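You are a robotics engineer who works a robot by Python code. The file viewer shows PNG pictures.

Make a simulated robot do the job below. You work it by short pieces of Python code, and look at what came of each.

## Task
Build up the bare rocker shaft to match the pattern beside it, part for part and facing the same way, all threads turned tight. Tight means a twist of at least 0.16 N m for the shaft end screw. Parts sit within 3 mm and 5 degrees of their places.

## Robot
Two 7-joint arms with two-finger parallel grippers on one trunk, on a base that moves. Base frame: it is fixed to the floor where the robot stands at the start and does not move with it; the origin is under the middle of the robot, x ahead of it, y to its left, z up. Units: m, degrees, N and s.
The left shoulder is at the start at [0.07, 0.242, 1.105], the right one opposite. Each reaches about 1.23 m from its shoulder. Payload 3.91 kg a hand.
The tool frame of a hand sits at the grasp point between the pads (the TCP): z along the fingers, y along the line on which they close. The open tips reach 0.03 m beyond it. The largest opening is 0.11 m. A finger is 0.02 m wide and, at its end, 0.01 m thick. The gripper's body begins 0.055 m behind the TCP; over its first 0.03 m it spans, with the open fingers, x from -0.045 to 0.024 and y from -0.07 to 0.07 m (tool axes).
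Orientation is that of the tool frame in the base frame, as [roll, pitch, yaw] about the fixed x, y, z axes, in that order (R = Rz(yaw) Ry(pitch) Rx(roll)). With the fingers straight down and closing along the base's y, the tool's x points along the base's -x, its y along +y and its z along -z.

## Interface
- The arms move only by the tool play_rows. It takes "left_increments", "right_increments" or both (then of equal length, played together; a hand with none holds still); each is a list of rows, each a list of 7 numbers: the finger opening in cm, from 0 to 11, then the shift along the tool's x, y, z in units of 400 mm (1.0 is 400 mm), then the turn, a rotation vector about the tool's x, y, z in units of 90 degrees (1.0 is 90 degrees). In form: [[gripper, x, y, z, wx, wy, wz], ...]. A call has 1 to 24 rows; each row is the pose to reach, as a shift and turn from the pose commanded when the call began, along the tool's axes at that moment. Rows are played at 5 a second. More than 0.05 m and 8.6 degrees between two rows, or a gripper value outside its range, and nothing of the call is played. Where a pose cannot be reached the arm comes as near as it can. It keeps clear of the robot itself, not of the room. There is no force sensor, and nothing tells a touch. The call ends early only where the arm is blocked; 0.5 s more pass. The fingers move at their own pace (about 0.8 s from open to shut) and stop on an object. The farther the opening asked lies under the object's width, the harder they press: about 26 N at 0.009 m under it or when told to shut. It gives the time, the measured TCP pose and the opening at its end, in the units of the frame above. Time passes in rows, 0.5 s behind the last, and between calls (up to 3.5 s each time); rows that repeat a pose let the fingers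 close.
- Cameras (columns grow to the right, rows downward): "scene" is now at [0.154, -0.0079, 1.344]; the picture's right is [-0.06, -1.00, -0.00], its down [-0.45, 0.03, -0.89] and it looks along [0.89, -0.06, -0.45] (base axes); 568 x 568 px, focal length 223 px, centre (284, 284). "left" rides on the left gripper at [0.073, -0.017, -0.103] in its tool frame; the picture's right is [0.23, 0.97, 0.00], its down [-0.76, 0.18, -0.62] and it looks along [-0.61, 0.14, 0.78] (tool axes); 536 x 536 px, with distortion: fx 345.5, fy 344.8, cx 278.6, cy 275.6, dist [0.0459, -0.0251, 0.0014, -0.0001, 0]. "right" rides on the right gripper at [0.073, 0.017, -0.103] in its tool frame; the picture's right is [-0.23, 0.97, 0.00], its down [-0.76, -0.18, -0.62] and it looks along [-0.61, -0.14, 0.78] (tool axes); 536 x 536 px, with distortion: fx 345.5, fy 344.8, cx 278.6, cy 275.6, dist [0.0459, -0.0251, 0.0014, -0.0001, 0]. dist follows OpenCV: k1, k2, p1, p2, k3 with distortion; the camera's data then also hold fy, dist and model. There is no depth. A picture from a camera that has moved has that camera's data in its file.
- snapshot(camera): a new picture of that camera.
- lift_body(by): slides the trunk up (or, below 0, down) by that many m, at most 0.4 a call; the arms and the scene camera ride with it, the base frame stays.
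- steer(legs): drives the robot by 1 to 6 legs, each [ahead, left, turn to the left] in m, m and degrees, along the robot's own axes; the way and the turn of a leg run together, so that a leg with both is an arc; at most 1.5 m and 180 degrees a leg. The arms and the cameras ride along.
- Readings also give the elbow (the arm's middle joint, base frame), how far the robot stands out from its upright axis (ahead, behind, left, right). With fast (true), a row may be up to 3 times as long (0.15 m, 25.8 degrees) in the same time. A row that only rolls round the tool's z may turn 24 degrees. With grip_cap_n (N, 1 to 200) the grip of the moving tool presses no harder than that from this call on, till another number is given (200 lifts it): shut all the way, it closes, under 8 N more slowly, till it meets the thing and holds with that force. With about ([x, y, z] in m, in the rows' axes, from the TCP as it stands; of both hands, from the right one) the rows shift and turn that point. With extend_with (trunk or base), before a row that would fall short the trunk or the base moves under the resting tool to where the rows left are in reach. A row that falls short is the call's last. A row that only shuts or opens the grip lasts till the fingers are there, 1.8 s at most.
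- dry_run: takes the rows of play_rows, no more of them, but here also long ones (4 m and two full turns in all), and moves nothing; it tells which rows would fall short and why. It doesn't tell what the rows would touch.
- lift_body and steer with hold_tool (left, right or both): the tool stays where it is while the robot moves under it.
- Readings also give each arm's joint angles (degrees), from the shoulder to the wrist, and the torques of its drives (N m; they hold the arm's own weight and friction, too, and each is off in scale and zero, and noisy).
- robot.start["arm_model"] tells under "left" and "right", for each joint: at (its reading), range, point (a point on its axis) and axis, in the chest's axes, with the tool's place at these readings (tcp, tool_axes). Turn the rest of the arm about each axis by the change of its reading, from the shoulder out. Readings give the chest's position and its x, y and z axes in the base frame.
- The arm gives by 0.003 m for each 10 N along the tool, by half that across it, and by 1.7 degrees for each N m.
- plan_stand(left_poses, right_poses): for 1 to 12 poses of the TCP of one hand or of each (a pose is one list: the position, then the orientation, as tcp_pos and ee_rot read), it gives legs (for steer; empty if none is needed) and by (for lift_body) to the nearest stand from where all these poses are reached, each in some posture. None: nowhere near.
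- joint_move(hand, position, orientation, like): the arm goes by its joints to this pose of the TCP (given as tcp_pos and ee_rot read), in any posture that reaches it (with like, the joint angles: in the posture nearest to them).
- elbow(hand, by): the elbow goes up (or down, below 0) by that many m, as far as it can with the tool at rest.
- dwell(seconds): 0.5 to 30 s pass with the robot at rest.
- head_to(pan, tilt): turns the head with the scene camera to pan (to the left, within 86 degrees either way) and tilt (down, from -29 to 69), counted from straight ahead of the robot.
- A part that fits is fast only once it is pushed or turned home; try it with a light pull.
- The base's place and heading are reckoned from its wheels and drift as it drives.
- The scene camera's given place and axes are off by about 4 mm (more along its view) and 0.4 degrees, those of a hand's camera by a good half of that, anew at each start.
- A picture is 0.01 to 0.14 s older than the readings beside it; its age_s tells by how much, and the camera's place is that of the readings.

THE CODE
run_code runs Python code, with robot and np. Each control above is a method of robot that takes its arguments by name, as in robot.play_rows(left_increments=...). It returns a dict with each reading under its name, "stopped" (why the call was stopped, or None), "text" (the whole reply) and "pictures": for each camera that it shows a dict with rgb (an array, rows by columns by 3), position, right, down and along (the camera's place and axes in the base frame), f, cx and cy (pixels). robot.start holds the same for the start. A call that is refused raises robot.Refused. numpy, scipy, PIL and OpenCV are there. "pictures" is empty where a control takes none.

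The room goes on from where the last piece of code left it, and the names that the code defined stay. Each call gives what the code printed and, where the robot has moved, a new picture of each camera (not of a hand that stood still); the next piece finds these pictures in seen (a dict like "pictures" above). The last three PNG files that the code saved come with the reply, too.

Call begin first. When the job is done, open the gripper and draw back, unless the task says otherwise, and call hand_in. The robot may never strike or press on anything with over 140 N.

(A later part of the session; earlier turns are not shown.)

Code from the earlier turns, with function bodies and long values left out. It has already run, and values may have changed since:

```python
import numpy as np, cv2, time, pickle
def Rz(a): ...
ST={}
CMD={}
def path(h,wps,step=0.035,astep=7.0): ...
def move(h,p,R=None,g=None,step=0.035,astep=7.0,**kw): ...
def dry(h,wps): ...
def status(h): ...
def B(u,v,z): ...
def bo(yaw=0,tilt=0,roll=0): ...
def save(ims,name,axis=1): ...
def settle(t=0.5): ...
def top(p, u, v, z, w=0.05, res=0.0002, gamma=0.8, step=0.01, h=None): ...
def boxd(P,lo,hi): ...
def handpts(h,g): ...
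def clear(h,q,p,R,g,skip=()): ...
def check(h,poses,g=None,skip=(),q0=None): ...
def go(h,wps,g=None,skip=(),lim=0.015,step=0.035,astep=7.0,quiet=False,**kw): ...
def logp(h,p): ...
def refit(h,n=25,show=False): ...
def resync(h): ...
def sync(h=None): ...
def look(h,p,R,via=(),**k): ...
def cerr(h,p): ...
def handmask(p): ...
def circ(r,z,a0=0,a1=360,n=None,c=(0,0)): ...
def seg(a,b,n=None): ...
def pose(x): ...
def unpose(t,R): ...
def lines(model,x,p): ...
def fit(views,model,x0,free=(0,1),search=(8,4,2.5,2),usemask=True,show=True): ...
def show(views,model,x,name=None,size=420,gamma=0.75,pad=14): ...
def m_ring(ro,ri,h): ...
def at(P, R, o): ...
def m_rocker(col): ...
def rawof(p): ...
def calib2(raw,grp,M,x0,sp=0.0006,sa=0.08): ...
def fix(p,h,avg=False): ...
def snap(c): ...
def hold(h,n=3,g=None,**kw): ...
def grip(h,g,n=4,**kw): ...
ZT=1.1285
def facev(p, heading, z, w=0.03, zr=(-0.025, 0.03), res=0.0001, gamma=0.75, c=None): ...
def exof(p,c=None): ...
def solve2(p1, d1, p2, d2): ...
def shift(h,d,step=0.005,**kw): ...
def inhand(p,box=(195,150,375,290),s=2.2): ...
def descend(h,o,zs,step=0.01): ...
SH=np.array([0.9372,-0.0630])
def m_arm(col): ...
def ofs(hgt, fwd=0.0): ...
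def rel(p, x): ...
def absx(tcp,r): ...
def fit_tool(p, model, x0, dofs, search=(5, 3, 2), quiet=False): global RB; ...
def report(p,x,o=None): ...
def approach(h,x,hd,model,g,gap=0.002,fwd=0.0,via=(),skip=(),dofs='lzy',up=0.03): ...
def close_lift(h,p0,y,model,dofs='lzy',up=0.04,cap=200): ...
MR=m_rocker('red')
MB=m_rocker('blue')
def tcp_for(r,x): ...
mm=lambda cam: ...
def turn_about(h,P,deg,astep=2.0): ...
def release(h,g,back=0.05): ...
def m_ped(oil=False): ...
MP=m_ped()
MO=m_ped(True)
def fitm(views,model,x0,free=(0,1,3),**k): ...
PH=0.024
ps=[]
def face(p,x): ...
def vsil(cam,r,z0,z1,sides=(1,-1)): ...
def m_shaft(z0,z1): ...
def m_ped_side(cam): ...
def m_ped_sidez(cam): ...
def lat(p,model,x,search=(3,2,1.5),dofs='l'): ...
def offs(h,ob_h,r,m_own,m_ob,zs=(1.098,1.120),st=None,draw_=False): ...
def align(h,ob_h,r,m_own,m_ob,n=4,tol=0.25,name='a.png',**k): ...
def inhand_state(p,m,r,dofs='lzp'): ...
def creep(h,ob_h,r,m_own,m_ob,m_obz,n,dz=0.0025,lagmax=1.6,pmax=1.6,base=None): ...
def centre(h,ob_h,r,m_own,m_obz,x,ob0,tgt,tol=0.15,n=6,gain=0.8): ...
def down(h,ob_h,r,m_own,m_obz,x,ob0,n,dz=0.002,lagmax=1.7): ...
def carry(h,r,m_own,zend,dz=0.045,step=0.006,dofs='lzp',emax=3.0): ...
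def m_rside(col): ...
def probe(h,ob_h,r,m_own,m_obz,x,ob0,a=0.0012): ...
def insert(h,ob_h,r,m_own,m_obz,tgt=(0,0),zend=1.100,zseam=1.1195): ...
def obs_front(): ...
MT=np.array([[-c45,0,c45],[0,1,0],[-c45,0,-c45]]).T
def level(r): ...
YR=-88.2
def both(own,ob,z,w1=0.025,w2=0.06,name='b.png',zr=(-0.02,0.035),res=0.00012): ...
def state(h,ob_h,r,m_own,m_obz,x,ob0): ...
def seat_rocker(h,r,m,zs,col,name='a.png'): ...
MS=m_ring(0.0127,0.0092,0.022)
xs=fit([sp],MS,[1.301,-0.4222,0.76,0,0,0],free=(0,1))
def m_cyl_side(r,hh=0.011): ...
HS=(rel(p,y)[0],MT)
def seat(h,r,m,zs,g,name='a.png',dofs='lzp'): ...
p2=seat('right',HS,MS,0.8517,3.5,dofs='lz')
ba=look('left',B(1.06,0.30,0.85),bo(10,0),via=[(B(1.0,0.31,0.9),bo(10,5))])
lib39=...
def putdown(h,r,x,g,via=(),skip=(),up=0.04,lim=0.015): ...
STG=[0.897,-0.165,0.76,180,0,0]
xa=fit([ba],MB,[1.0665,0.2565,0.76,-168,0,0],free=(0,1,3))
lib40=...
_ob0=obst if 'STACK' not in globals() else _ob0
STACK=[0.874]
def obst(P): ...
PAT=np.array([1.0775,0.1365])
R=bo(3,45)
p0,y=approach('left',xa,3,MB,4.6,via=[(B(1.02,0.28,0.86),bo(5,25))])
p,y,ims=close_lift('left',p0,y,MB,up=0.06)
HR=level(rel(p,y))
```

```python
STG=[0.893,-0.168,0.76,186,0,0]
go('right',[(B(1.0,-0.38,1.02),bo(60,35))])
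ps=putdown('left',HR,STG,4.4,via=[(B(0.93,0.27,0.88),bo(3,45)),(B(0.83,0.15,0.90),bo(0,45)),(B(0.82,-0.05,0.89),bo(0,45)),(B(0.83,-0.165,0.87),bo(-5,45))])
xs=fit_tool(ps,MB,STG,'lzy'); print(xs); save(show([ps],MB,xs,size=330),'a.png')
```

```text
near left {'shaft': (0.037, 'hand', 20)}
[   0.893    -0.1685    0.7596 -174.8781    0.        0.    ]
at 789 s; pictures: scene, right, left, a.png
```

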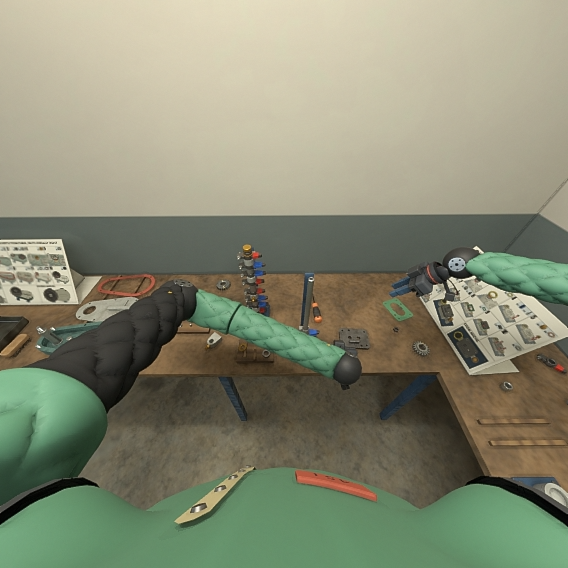

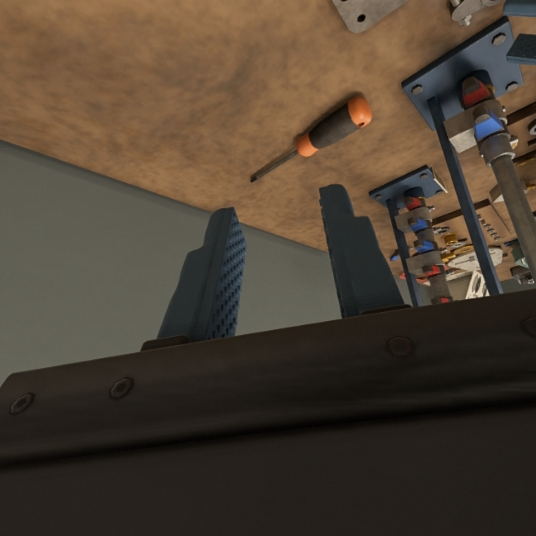

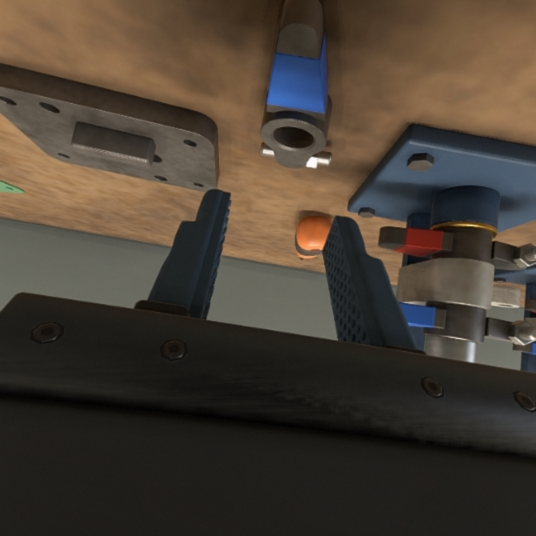

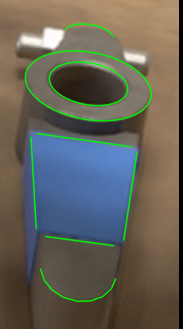

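```python
go('left',[(B(0.81,-0.165,0.88),bo(-5,45)),(B(0.80,0.10,0.92),bo(-5,45))])
xs[2]=0.76
sv=look('right',B(0.87,-0.20,0.87),bo(5,15),via=[(B(0.90,-0.28,0.93),bo(20,25))],g=7)
xs=fit([sv],MB,xs,free=(0,1,3))
p0,y=approach('right',xs,xs[3]+180,MB,4.4)
p,y,ims=close_lift('right',p0,y,MB); HR=level(rel(p,y)); save(show([sv],MB,xs,size=330)+ims+show([p],MB,y,size=330),'a.png')
```

```text
near left {'shaft': (0.035, 'hand', 0)}
fit [ 893.6 -168.2  760.  -174.7    0.     0. ] res px 0.49 n 176
near right {'shaft': (0.019, 'hand', 4)}
in hand: fwd 0.6 left 0.3 base above corner -11.0 | yaw 179.6 pitch 0.1 roll -0.0
err (array([-0.5, -1.2, -0.1]), array([-0.07,  0.11, -0.03]))
in hand: fwd 0.6 left 0.0 base above corner -2.9 | yaw 179.8 pitch 0.1 roll -0.1
in hand: fwd 0.6 left 0.5 base above corner -2.5 | yaw -179.6 pitch 0.1 roll -0.1
width 0.0293 0.0293
at 804 s; pictures: scene, right, left, a.png
```

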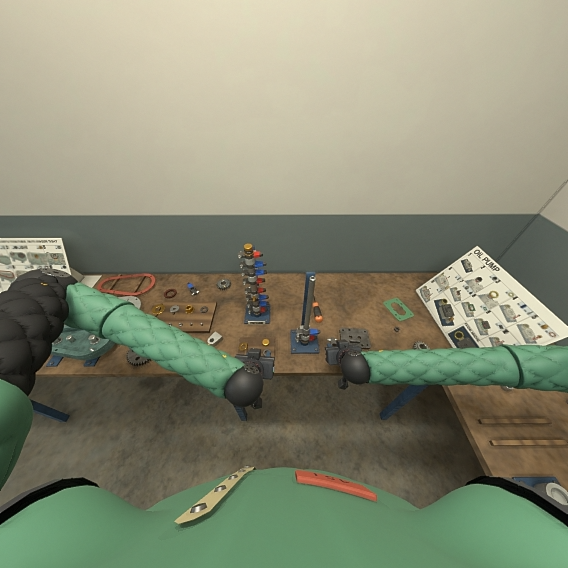

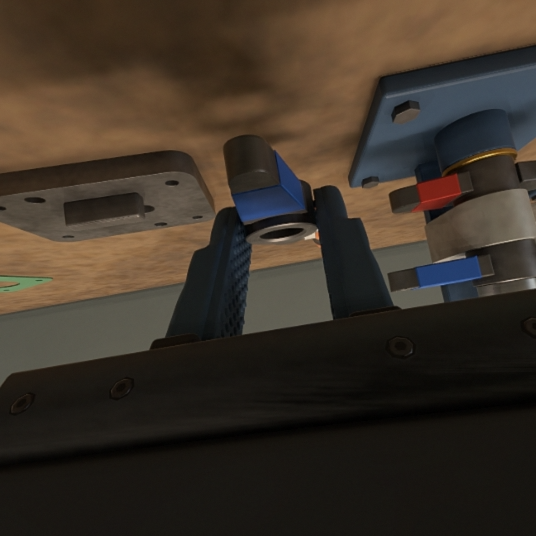

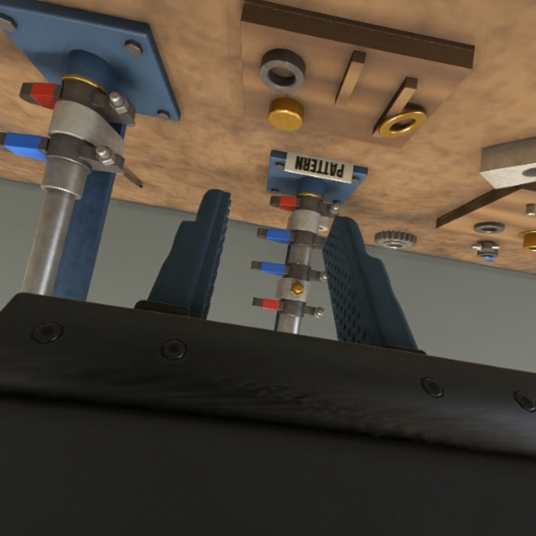

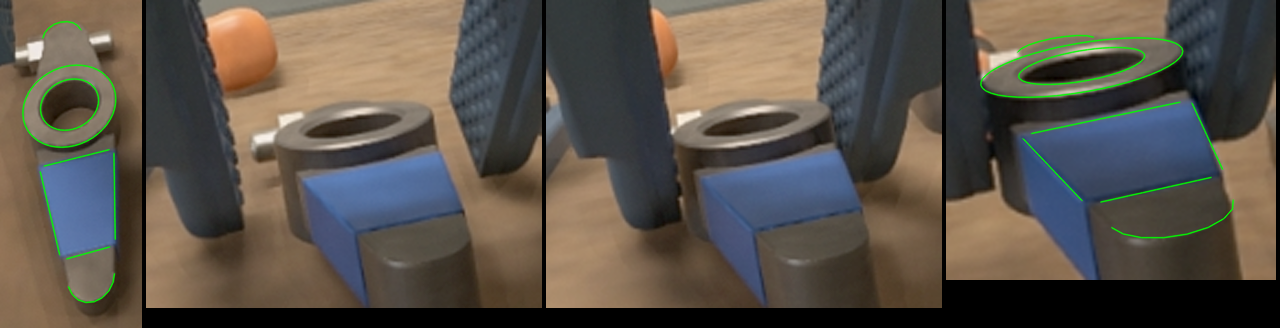

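```python
lib41=r'''
def rocker_on(r,m,col,zs,via):
    P_,R_=tcp_for(r,[SH[0],SH[1],ZT+0.03,YR,0,0])
    go('right',list(via)+[(B(0.945,-0.17,1.18),bo(88,45)),(P_,R_)],quiet=True)
    obs_front()
    move('right',*tcp_for(r,[SH[0],SH[1],ZT+0.003,YR,0,0]),step=0.008); settle(0.8)
    own,ob,o,ims=offs('right','left',r,m,m_rside(col)); print('hover',np.round(o,2))
    if max(abs(o[0]),abs(o[1]))>2.5: both(own,ob,ZT); print('check'); return False
    own,ob,ok=insert('right','left',r,m,m_rside(col),tgt=(0,0.4),zend=min(1.1,max(1.1,zs+0.006)) if zs<1.09 else zs+0.008); print(ok); both(own,ob,1.105,res=0.00016)
    if ok: seat_rocker('right',r,m,zs,col); STACK[0]=zs+0.018
    return ok
'''
open('lib.py','a').write(lib41); exec(lib41)
rocker_on(HR,MB,'blue',0.8737,[(B(0.88,-0.24,0.89),bo(25,45)),(B(0.94,-0.24,1.02),bo(75,45))])
```

```text
hover [ 0.81 -0.27]
 centre 1131.1 [ 0.3  -0.26]
 centre 1131.1 [ 0.31 -0.27]
 centre 1132.1 [-0.07  0.51]
 down z 1129.0 lag -0.7 [-0.36  0.69] [-0.23 -0.13]
 down z 1127.0 lag -0.3 [-0.3   1.27] [-0.21 -0.12]
 down z 1124.6 lag -0.3 [-0.22  1.4 ] [-0.2   0.02]
 down z 1122.7 lag 0.2 [-0.06  0.96] [-0.23  0.06]
 down z 1120.1 lag -0.0 [-0.62  1.01] [-0.22  0.05]
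 centre 1120.0 [-0.63  1.05]
 centre 1120.0 [-0.15  0.8 ]
 centre 1120.1 [0.38 0.54]
 centre 1120.2 [-0.02  0.36]
 down z 1118.4 lag 0.2 [-0.5   0.23] [-0.22  0.  ]
 down z 1116.4 lag 0.2 [0.06 0.28] [-0.23  0.05]
 down z 1114.4 lag 0.2 [0.29 0.71] [-0.24  0.06]
 down z 1111.7 lag -0.4 [0.35 0.57] [-0.28  0.13]
 down z 1108.3 lag 0.4 [-0.02  0.42] [-0.25  0.01]
 down z 1104.0 lag -0.0 [0.05 0.44] [-0.07 -0.19]
 down z 1101.2 lag 1.0 [-0.06  0.39] [-0.08 -0.18]
True
 z cmd 1030.0 err [-0.1 -0.6  0.5] slip -0.03 pitch 0.02 0.0293
 z cmd 960.0 err [-1.  -0.3  0.2] slip -0.05 pitch 0.02 0.0293
 z cmd 890.0 err [-0.6 -0.1 -0.7] slip -0.03 pitch -0.00 0.0293
 z cmd 879.7 err [-0.8  0.4 -1.2] slip -0.03 pitch -0.00 0.0293
before [936.3 -62.5 878.3 -88. ]
seated [936.4 -63.4 873.5 -88. ] [-0.7 -0.6 -0.3]
released [936.7 -63.  873.6 -88.3]
at 849 s; pictures: scene, right, left, b.png, a.png
```

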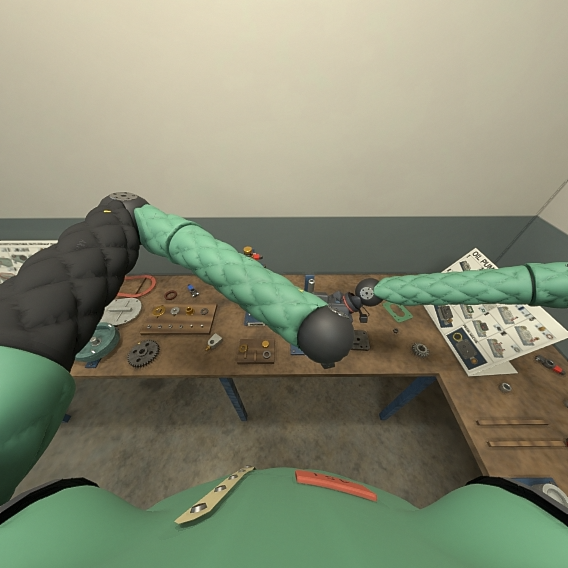

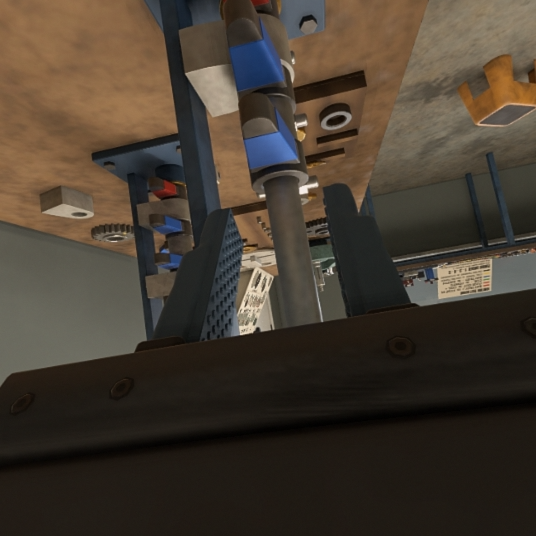

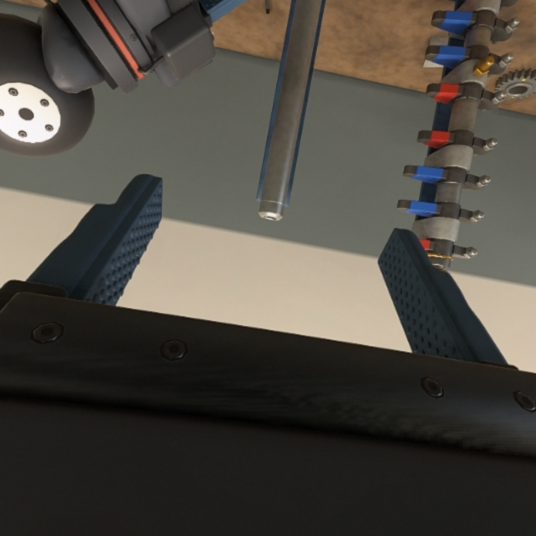

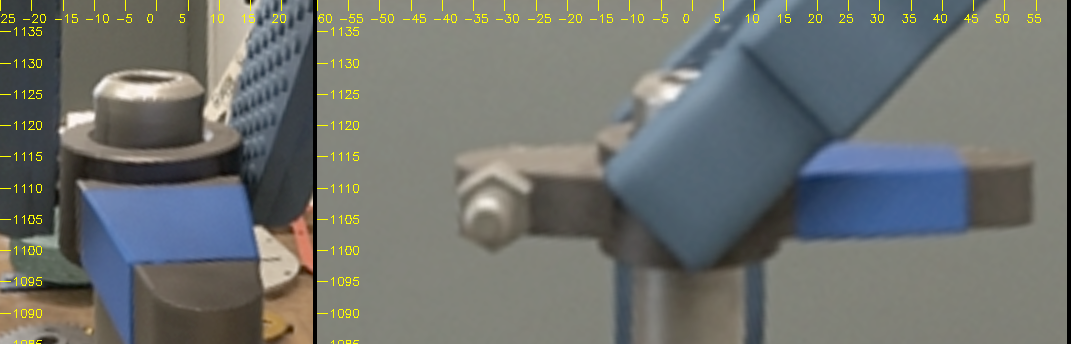

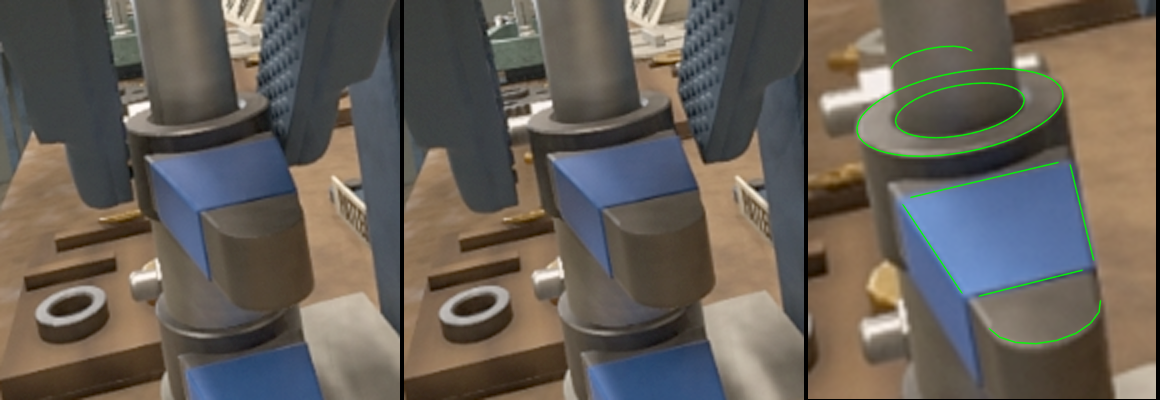

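```python
go('right',[(B(0.94,-0.22,1.0),bo(88,45))],skip=('shaft',),g=11)
go('left',[(B(0.83,-0.05,0.95),bo(-5,45)),(B(0.85,0.30,0.93),bo(-20,25))],g=9)
po=look('left',B(0.945,0.31,0.85),bo(-37,-6))
xo=fit([po],MO,[0.942,0.31,0.76,-37,0,0],free=(0,1,3)); save(show([po],MO,xo)+[top(po,xo[0],xo[1],0.772,0.045,0.0002)],'a.png')
```

```text
fit [939.4 308.5 760.  -36.4   0.    0. ] res px 0.25 n 142
at 857 s; pictures: scene, right, left, a.png
```

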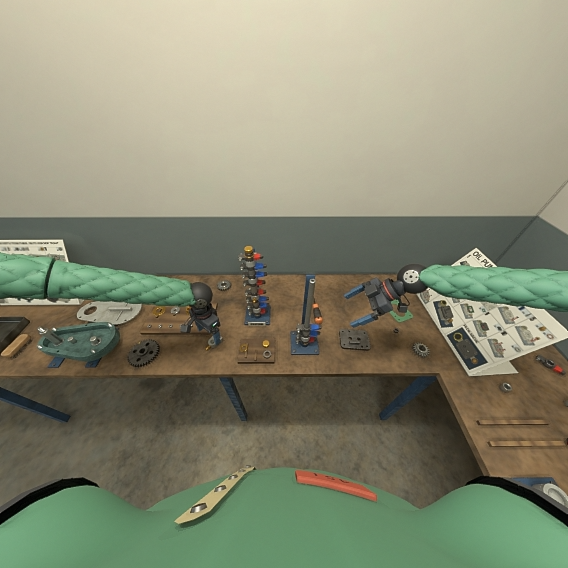

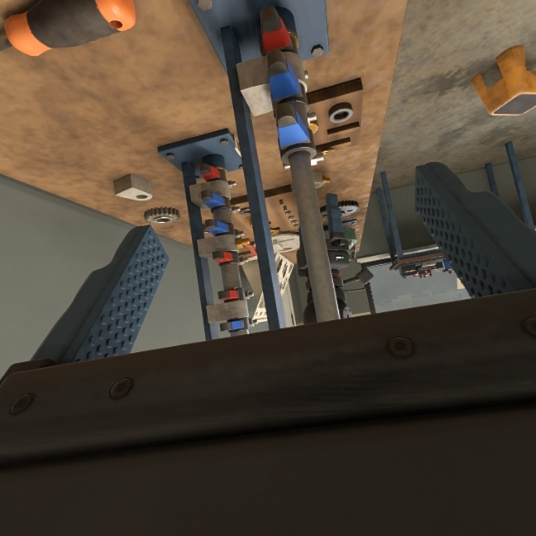

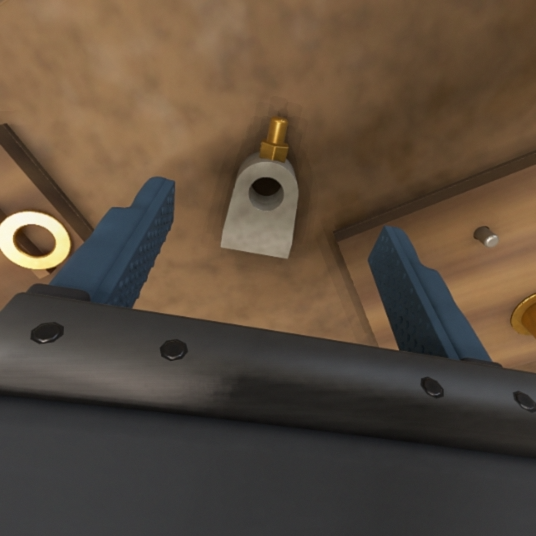

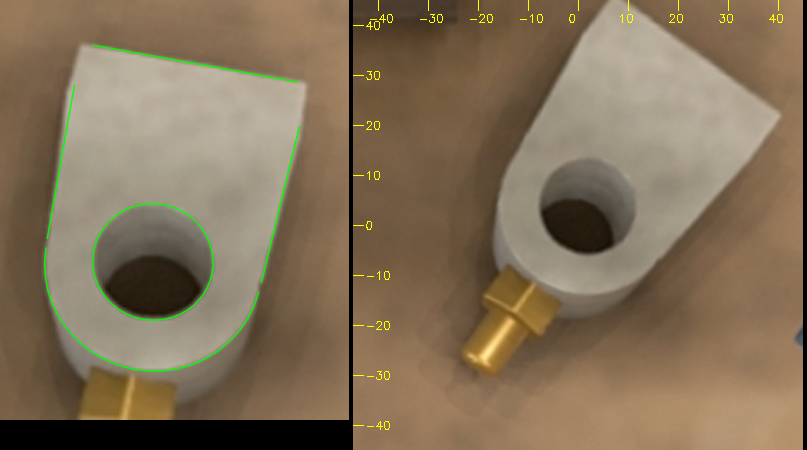

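```python
lib42=r'''
def m_ped_own(cam):
    r=0.0166; return [circ(0.0092,PH),circ(r,PH,95,265),seg([0.0352,0.017,PH],[0.0352,-0.012,PH])]+vsil(cam,r,0.002,0.010,sides=(-1,))
def ped_hover(r,via):
    P_,R_=tcp_for(r,[SH[0],SH[1],ZT+0.03,0,0,0])
    go('right',[(B(0.93,-0.26,1.17),bo(90,30))],g=11)
    go('left',list(via)+[(B(0.835,-0.05,max(0.93,STACK[0]+0.0)),bo(0,45)),(B(0.84,-0.06,1.19),bo(0,45)),(P_,R_)],step=0.025,quiet=True)
    move('left',*tcp_for(r,[SH[0],SH[1],ZT+0.008,0,0,0]),step=0.01)
    oh=look('right',B(0.985,-0.175,1.22),bo(100,15)); own=snap('left'); logp('left',own); x=absx(own['tcp'],r)
    yo=fit([oh],MP,x,free=(0,1,3)); im=show([oh],MP,yo,size=400,pad=25)
    r=(r[0],r[1]@Rz(yo[3]-x[3]))
    ob=look('right',B(0.94,-0.185,1.165),bo(90,55))
    move('left',*tcp_for(r,[SH[0],SH[1],ZT+0.003,0,0,0]),step=0.003); settle(0.8)
    own,ob,o,ims=offs('left','right',r,MP,m_ped_side,draw_=True); print('hover',np.round(o,2),'in hand',inhand_state(own,MP,r)); save(im+ims,'a.png'); both(own,ob,ZT,w1=0.03,w2=0.048)
    return r
'''
open('lib.py','a').write(lib42); exec(lib42)
p0,y=approach('left',xo,xo[3],MP,5.0,dofs='lz',up=0.035,gap=0.0008,fwd=0.0095)
y=fit_tool(p0,MP,y,'flz'); report(p0,y)
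p,y2,ims=close_lift('left',p0,y,MP,dofs='lzp',up=0.03); HP=(rel(p,y2)[0],MT)
HP=ped_hover(HP,[(B(0.87,0.30,0.89),bo(-25,45))])
```

```text
in hand: fwd 11.2 left 0.4 base above corner -10.0 | yaw 0.0 pitch 0.1 roll 0.1
err (array([-0.9, -0.7, -0.1]), array([-0.16,  0.01,  0.01]))
in hand: fwd 9.8 left 0.1 base above corner -2.2 | yaw -0.0 pitch 0.1 roll 0.1
in hand: fwd 11.0 left 0.2 base above corner -2.4 | yaw -0.0 pitch 0.1 roll 0.1
in hand: fwd 11.0 left 0.1 base above corner -2.3 | yaw -0.0 pitch -0.1 roll 0.1
width 0.0335 0.0335
fit [ 937.7  -63.5 1136.7   -0.1    0.    -0.1] res px 0.26 n 141
hover [-0.85 -0.02] in hand (np.float64(-0.06938657799254036), np.float64(0.33519587504358966))
at 883 s; pictures: scene, right, left, a.png, b.png
```

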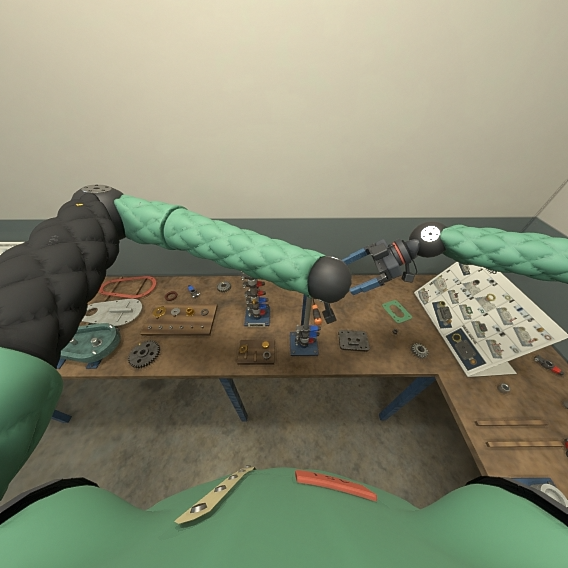

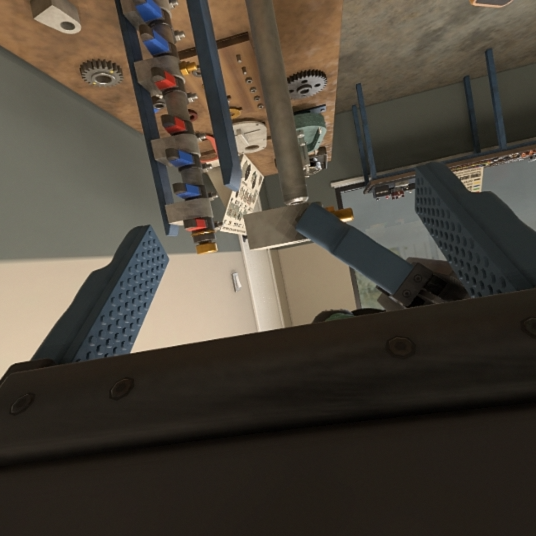

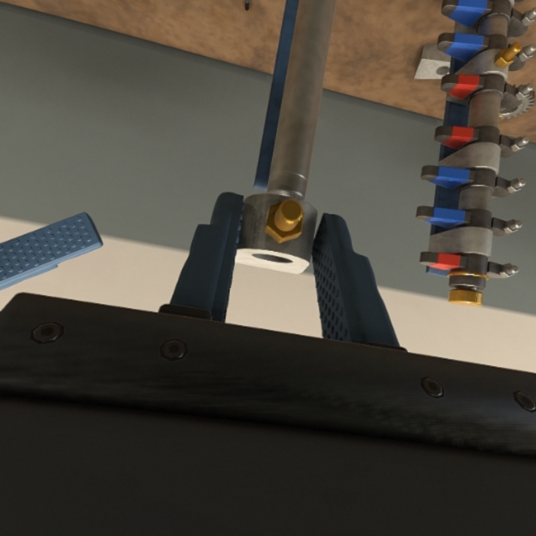

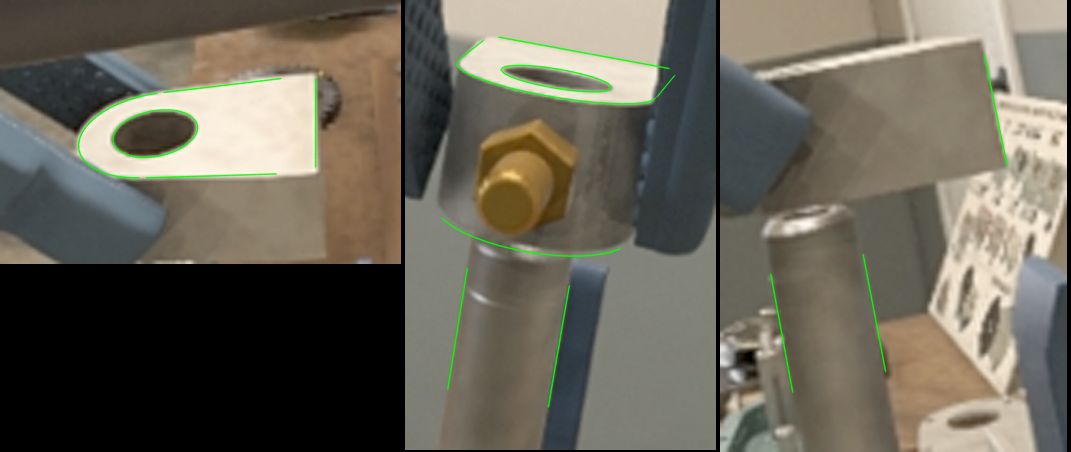

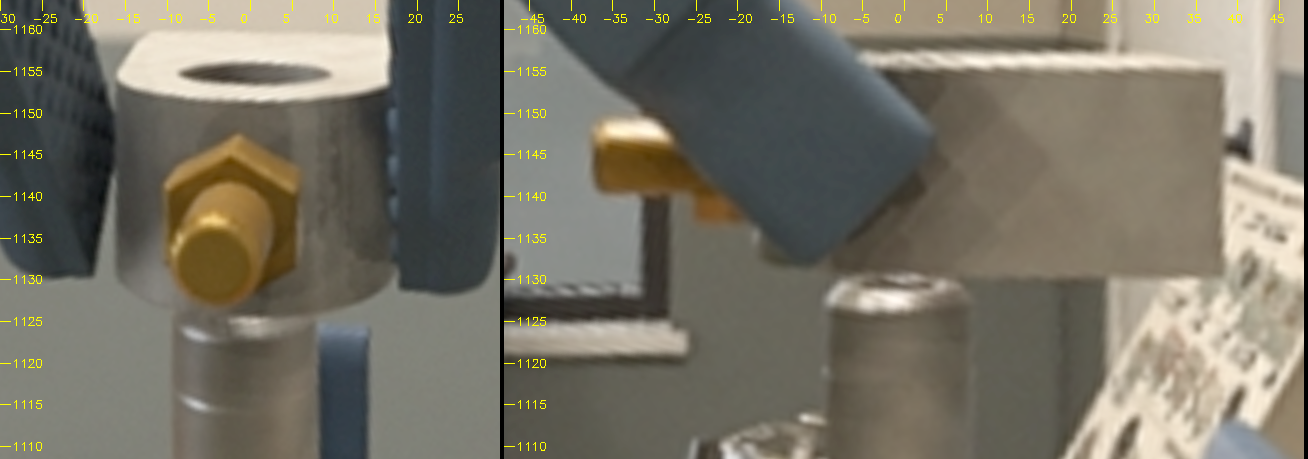

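```python
own,ob,ok=insert('left','right',HP,MP,m_ped_sidez,tgt=(0.28,-0.25),zend=1.092); print(ok); both(own,ob,1.10,w1=0.03,w2=0.048,res=0.00015)
if ok: p2=seat('left',HP,MP,0.8916,4.6); STACK[0]=0.9156
```

```text
centre 1132.5 [-0.68 -0.11]
 centre 1133.2 [ 0.56 -0.49]
 down z 1131.1 lag 0.2 [ 0.45 -0.53] [-0.09  0.44]
 down z 1128.3 lag -0.2 [ 0.3  -0.55] [-0.07  0.44]
 down z 1126.3 lag 0.3 [ 0.6  -1.09] [-0.06  0.43]
 down z 1123.3 lag -0.3 [ 0.59 -0.58] [-0.05  0.38]
 down z 1120.4 lag -0.8 [0.62 0.27] [-0.02  0.33]
 centre 1120.5 [0.65 0.23]
 centre 1121.1 [ 0.41 -0.59]
 centre 1121.0 [ 0.43 -0.53]
 centre 1120.5 [-0.48 -0.61]
 centre 1120.9 [0.5  0.13]
 down z 1119.1 lag 0.3 [ 0.47 -0.14] [-0.02  0.44]
 down z 1119.0 lag 2.1 [0.45 0.21] [-0.03  0.43]
HALT
 play 0 [-0.22  1.17]
 play 1 [0.03 0.41]
 new target [0.4758 0.2171]
 centre 1122.2 [ 0.54 -0.08]
 centre 1122.5 [0.57 0.42]
 centre 1122.5 [0.58 0.46]
 centre 1122.5 [0.6  0.46]
 centre 1121.6 [0.43 0.07]
 down z 1119.9 lag 0.3 [ 0.37 -0.32] [-0.04 -0.16]
 down z 1117.6 lag -0.0 [ 0.2  -0.62] [-0.05 -0.2 ]
 down z 1116.0 lag 0.4 [ 0.27 -0.77] [-0.04 -0.08]
 down z 1113.7 lag 0.1 [ 0.32 -0.78] [-0.03  0.2 ]
 down z 1110.6 lag 0.4 [ 0.37 -0.35] [-0.03  0.23]
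 down z 1107.9 lag 1.1 [ 0.47 -0.23] [-0.05 -0.02]
 down z 1104.8 lag 1.4 [ 0.27 -0.8 ] [-0.06 -0.1 ]
 down z 1101.2 lag 1.2 [ 0.56 -0.85] [ 0.06 -0.02]
 down z 1097.3 lag 0.7 [ 0.45 -0.96] [0.05 0.26]
 down z 1094.4 lag 1.3 [ 0.42 -0.38] [ 0.24 -0.63]
True
 z cmd 1022.0 err [-0.7  0.3  0.9] slip -0.16 pitch 0.82 0.0335
 z cmd 952.0 err [0.2 0.4 0.3] slip -0.17 pitch 0.74 0.0335
 z cmd 897.6 err [-0.   0.2 -1.3] slip -0.13 pitch 0.87 0.0335
seated [-0.2  0.2  0.2]
at 935 s; pictures: scene, left, b.png, a.png
```

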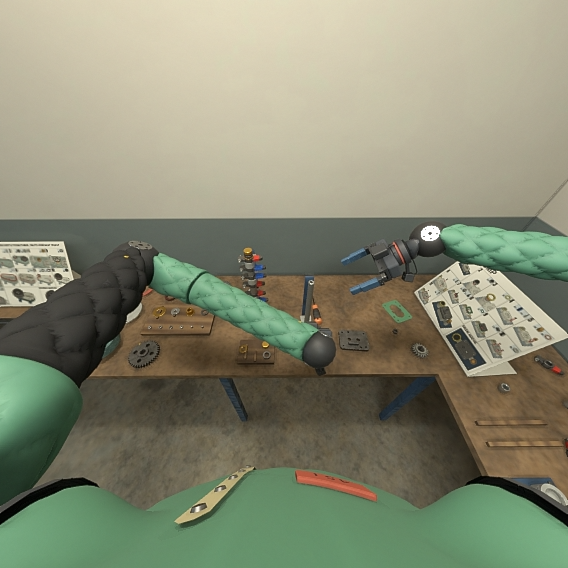

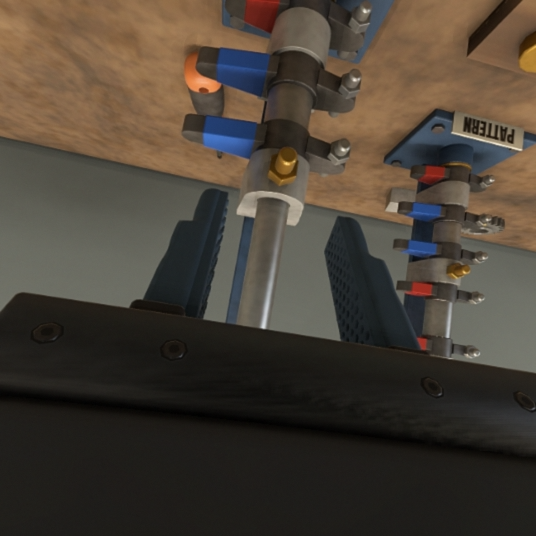

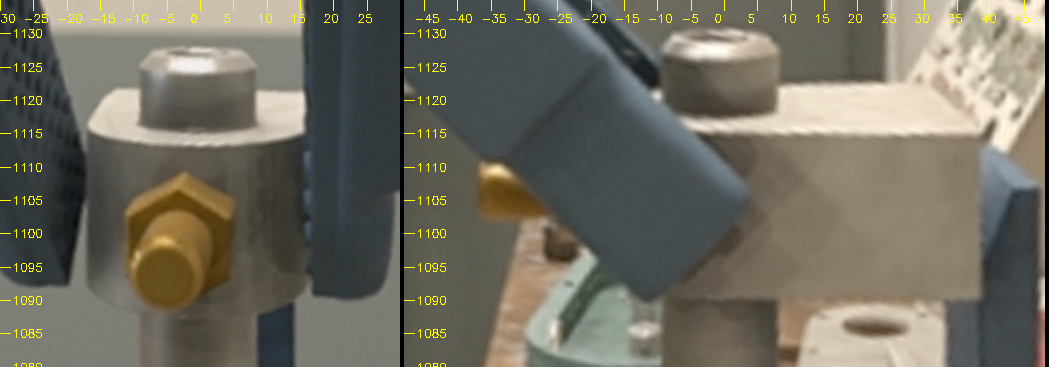

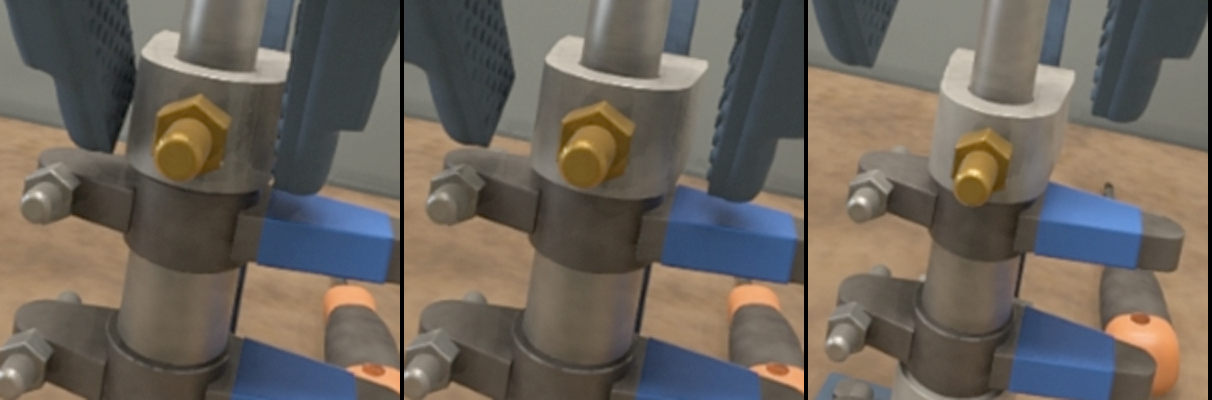

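```python
go('left',[(B(0.81,-0.04,0.98),bo(-3,45))],skip=('shaft',),g=10)
rv=look('right',B(0.62,-0.80,1.0),bo(0,-10),via=[(B(0.85,-0.42,1.12),bo(40,15)),(B(0.66,-0.60,1.08),bo(10,0))],g=11); status('right')
rv2=look('right',B(0.60,-0.84,0.95),bo(-20,-15)); status('right')
save([top(rv,0.68,-0.85,0.775,0.22,0.0007,step=0.05),top(rv2,0.68,-0.85,0.775,0.22,0.0007,step=0.05)],'a.png')
```

```text
right tcp [ 0.7721 -0.6553  1.0001] [179.8, -10.0, -168.1] w 0.1097 err mm [1.4 1.  0.1] deg [0.19 0.04 0.05] 
  q [92.7, 116.6, -113.6, 109.8, 80.3, -80.3, -5.1] elbow [0.3283, -0.6592, 1.3694]
right tcp [ 0.7598 -0.6997  0.9491] [180.0, -14.8, 171.9] w 0.1097 err mm [ 0.6 -0.  -0.7] deg [-0.04 -0.19  0.09] 
  q [92.4, 113.7, -118.7, 100.4, 85.7, -78.6, 7.4] elbow [0.3552, -0.668, 1.3631]
at 945 s; pictures: scene, right, left, a.png
```

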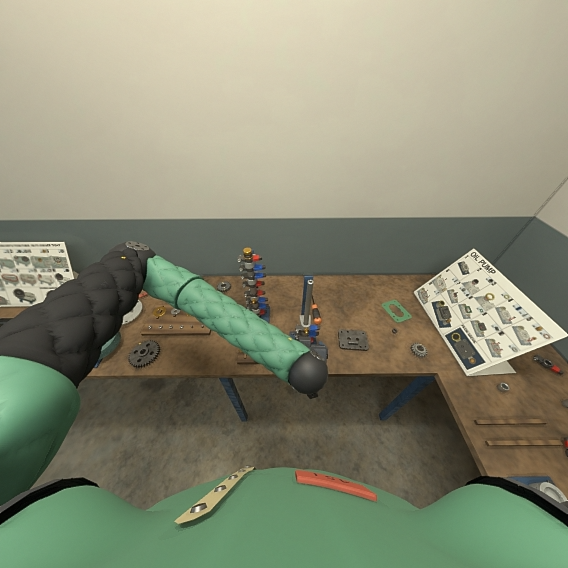

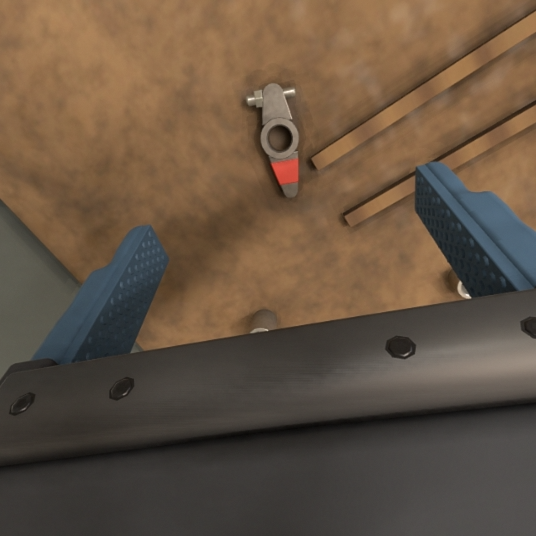

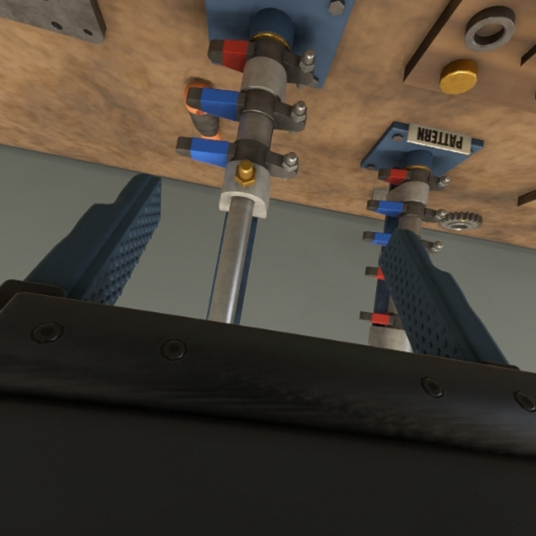

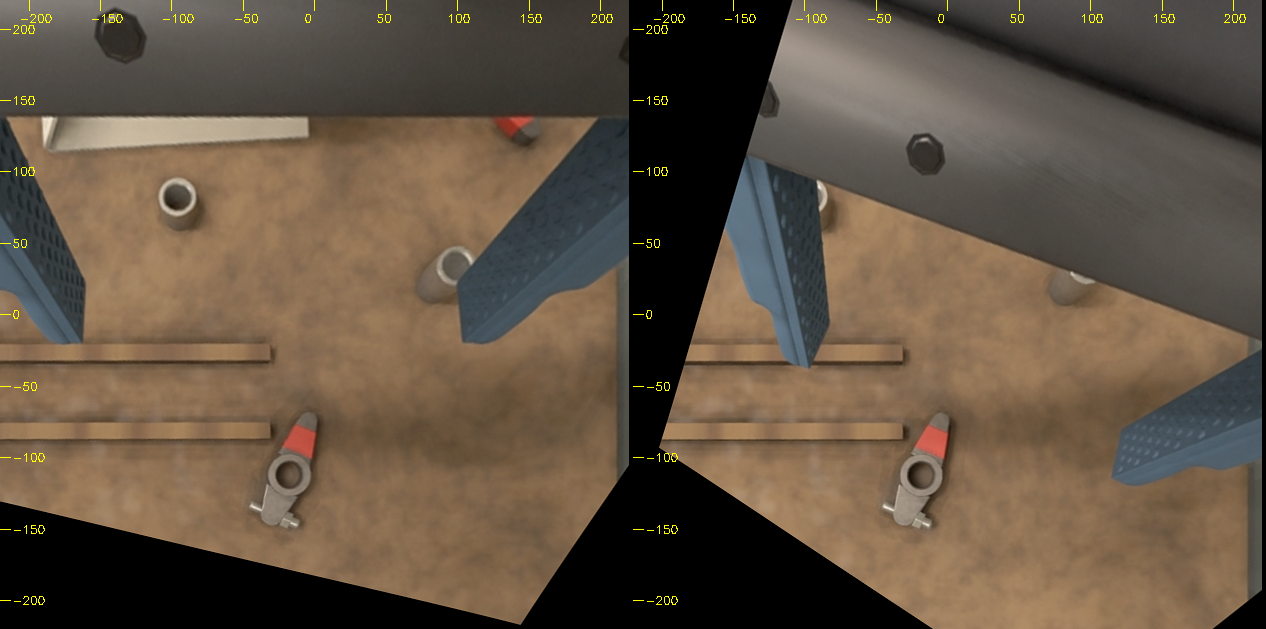

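```python
xd=fitm([rv,rv2],MR,[0.568,-0.8325,0.76,-18,0,0])
R=bo(xd[3]+180,45); Pg=at(B(*xd[:3]),R,ofs(-0.002))
wps=[(B(0.60,-0.80,0.95),bo(60,0)),(B(0.60,-0.82,0.92),bo(130,10)),(Pg+[0,0,0.05],R),(Pg,R)]
w,e,q=check('right',path('right',wps),4.4); print(w,e,q.round(0)); print(dry('right',wps))
```

```text
fit [ 568.1 -831.9  760.   -20.1    0.     0. ] res px 0.25 n 163
fit [ 567.8 -831.3  760.   -20.3    0.     0. ] res px 0.25 n 163
{'pattern': (0.705, 'upper', 0), 'shaft': (0.538, 'upper', 31), 'wall': (0.144, 'hand', 29), 'bench': (0.002, 'hand', 31), 'card2': (1.314, 'upper', 31), 'card': (0.071, 'hand', 31), 'other': (0.313, 'upper', 0)} 0.031861846493759435 [  87.   87. -146.   81.  106.  -76. -171.]
right hand would fall short: row 9, 10 (row 9: joint 3, 7 at its end (1 is at the shoulder); short by 0.01 m and 5.0 degrees; another posture of the arm reaches the last pose; with extend_with the robot looks for a place from which the rows are in reach)
at 945 s; pictures: scene
```

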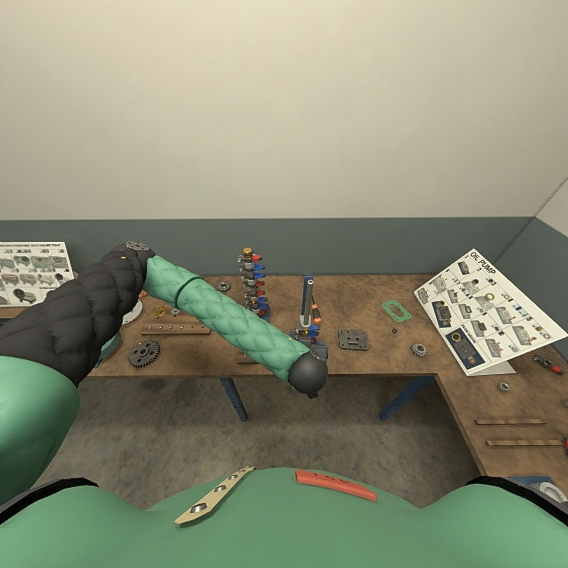

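```python
lib43=r'''
def vpick(h,x,hd,model,g,via=(),tilt=0,off=(0,0),gap=0.0025,up=0.05,skip=(),lim=0.015):
    R=bo(hd,tilt); t,Rp=pose(x); P=t+Rp@[off[0],off[1],0]+[0,0,gap]; o=np.array([0.0005,0,0.030]); P=P+[0,0,0.01*abs(np.sin(np.radians(tilt)))]
    go(h,list(via)+[(at(P+[0,0,0.045],R,o),R)],g=g,skip=skip,lim=lim); settle(); p=snap(h); logp(h,p); refit(h)
    y=fit([p],model,x,free=(0,1,3),search=(5,3,2)); t,Rp=pose(y); P=t+Rp@[off[0],off[1],0]+[0,0,gap+0.01*abs(np.sin(np.radians(tilt)))]; e=p['tcp'][0]-CMD[h][0]; e[2]=0
    move(h,at(P+[0,0,0.008],R,o)-e,R,step=0.01); move(h,at(P,R,o)-e,R,step=0.004); settle(); p0=snap(h); y=fit([p0],model,y,free=(0,1,3),search=(4,2.5,2)); print('tool',(rel(p0,y)[0]*1000).round(1))
    w=grip(h,0,5,grip_cap_n=200); r=rel(p0,y); shift(h,[0,0,up],step=0.01); settle(); p=snap(h)
    y=fit([p],model,absx(p['tcp'],r),free=(0,1,3),search=(4,2.5,2)); r=rel(p,y); print('held',(r[0]*1000).round(1),w,ST[h+'_grip_width'])
    return r,show([p],model,y,size=330)
STG2=[1.09,-0.27,0.76,-90,0,0]
'''
open('lib.py','a').write(lib43); exec(lib43)
r,ims=vpick('right',xd,xd[3],MR,4.4,via=[(B(0.575,-0.83,0.88),bo(-20,0))])
ps=putdown('right',r,STG2,4.6,via=[(B(0.62,-0.70,0.95),bo(-30,0)),(B(0.80,-0.42,0.95),bo(-50,0)),(B(1.05,-0.30,0.90),bo(-80,0))]); status('right')
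xs=fit([ps],MR,STG2,free=(0,1,3)); save(ims+show([ps],MR,xs,size=330),'a.png')
```

```text
fit [ 566.  -831.3  760.   -20.8    0.     0. ] res px 0.26 n 163
fit [ 566.5 -831.   760.   -21.     0.     0. ] res px 0.26 n 163
tool [ 0.7 -0.1 31.6]
fit [ 565.7 -831.   809.6  -20.4   -0.4    0. ] res px 0.48 n 146
held [ 0.7  0.6 31.6] 0.0293 0.0293
right tcp [ 1.1228 -0.0421  0.8376] [-179.9, -0.2, 101.9] w 0.0457 err mm [1.1 0.2 0.5] deg [-0.03  0.18  0.07] 
  q [78.5, 46.3, -112.2, 93.7, 78.3, -60.0, 142.0] elbow [0.8874, -0.4105, 1.2892]
fit [1090.2 -270.2  760.   -90.5    0.     0. ] res px 0.28 n 163
at 966 s; pictures: scene, right, a.png
```

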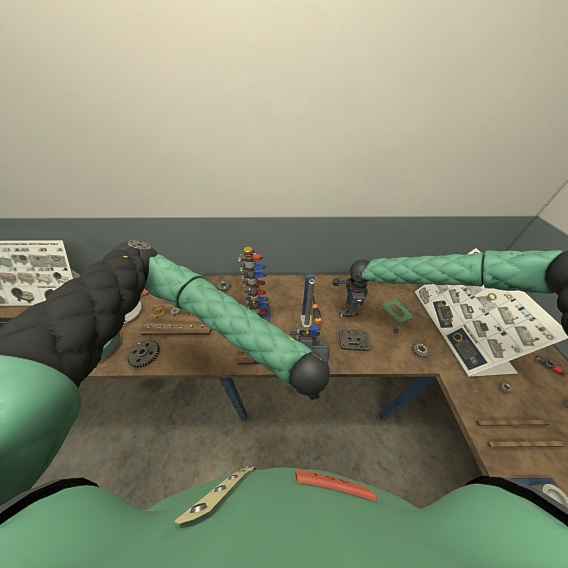

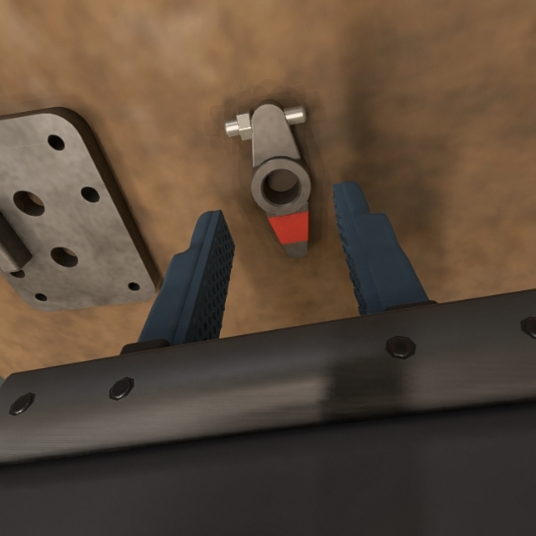

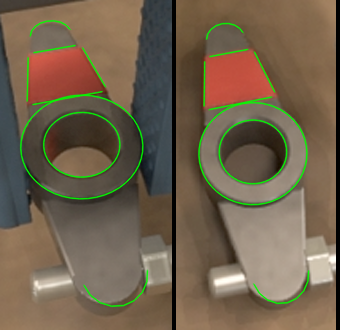

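```python
lib44=r'''
def from_stage(xs,m,col,zs,via):
    p0,y=approach('right',xs,xs[3]+180,m,4.4,via=via)
    p,y,ims=close_lift('right',p0,y,m); r=level(rel(p,y)); save(ims+show([p],m,y,size=330),'c.png')
    d=MT.T@(r[0]-np.array([0.0105,0,0.030]))
    assert abs(ST['right_grip_width']-0.0294)<0.001 and abs(d[1])<0.0012, 'odd grip'
    global HR; HR=r
    return rocker_on(r,m,col,zs,[(B(1.03,-0.27,0.92),bo(88,45)),(B(0.96,-0.24,1.08),bo(88,45))])
def quiet():
    import builtins
    return builtins
'''
open('lib.py','a').write(lib44); exec(lib44)
from_stage(xs,MR,'red',0.9155,[(B(1.09,-0.29,0.88),bo(-30,0)),(B(1.09,-0.29,0.88),bo(50,10))])
```

```text
in hand: fwd -0.0 left -0.6 base above corner -11.9 | yaw -179.3 pitch 0.1 roll 0.1
err (array([-0.7, -0.4, -0.2]), array([-0.13,  0.04,  0.09]))
in hand: fwd 0.5 left 0.8 base above corner -3.7 | yaw -179.7 pitch 0.1 roll 0.0
in hand: fwd 0.5 left 0.0 base above corner -4.1 | yaw -179.9 pitch 0.1 roll 0.0
width 0.0295 0.0295
hover [-0.45 -1.58]
 centre 1132.0 [-0.55 -1.62]
 centre 1132.2 [-0.49  0.43]
 centre 1132.2 [-0.01  0.22]
 down z 1129.8 lag 0.0 [1.   0.35] [ 0.2  -0.49]
 down z 1126.6 lag -0.8 [0.35 0.45] [ 0.19 -0.48]
 down z 1124.2 lag -0.8 [0.42 0.93] [ 0.2 -0.5]
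 down z 1122.4 lag -0.2 [0.63 0.45] [ 0.24 -0.56]
 down z 1119.6 lag -0.6 [0.17 0.73] [ 0.22 -0.55]
 centre 1119.7 [0.17 0.69]
 centre 1119.7 [0.18 0.76]
 centre 1119.7 [0.17 0.74]
 centre 1119.7 [0.18 0.74]
 centre 1119.7 [0.19 0.72]
 down z 1117.3 lag -0.4 [ 0.26 -0.16] [ 0.19 -0.47]
 down z 1117.1 lag 1.3 [-0.05  0.02] [ 0.19 -0.48]
 down z 1114.2 lag 0.4 [-0.01  0.22] [ 0.13 -0.39]
 down z 1112.8 lag 1.1 [-0.08  0.24] [ 0.06 -0.26]
 down z 1109.4 lag 0.5 [-0.07  0.29] [ 0.16 -0.45]
 down z 1104.9 lag -0.3 [0.   0.28] [ 0.3  -0.68]
 down z 1100.4 lag -0.9 [-0.07  0.29] [ 0.43 -0.91]
True
 z cmd 1030.0 err [ 0.2  0.3 -0.3] slip 0.04 pitch -0.05 0.0295
 z cmd 960.0 err [-0.1  0.1 -1.1] slip -0.02 pitch 0.07 0.0295
 z cmd 921.5 err [0.4 0.9 0.4] slip -0.01 pitch 0.08 0.0295
before [936.9 -61.5 922.2 -87.2]
seated [936.5 -62.1 916.2 -88.7] [-0.1  0.3  0.3]
released [936.8 -63.  915.8 -88.6]
at 1024 s; pictures: scene, right, left, c.png, b.png, a.png
```

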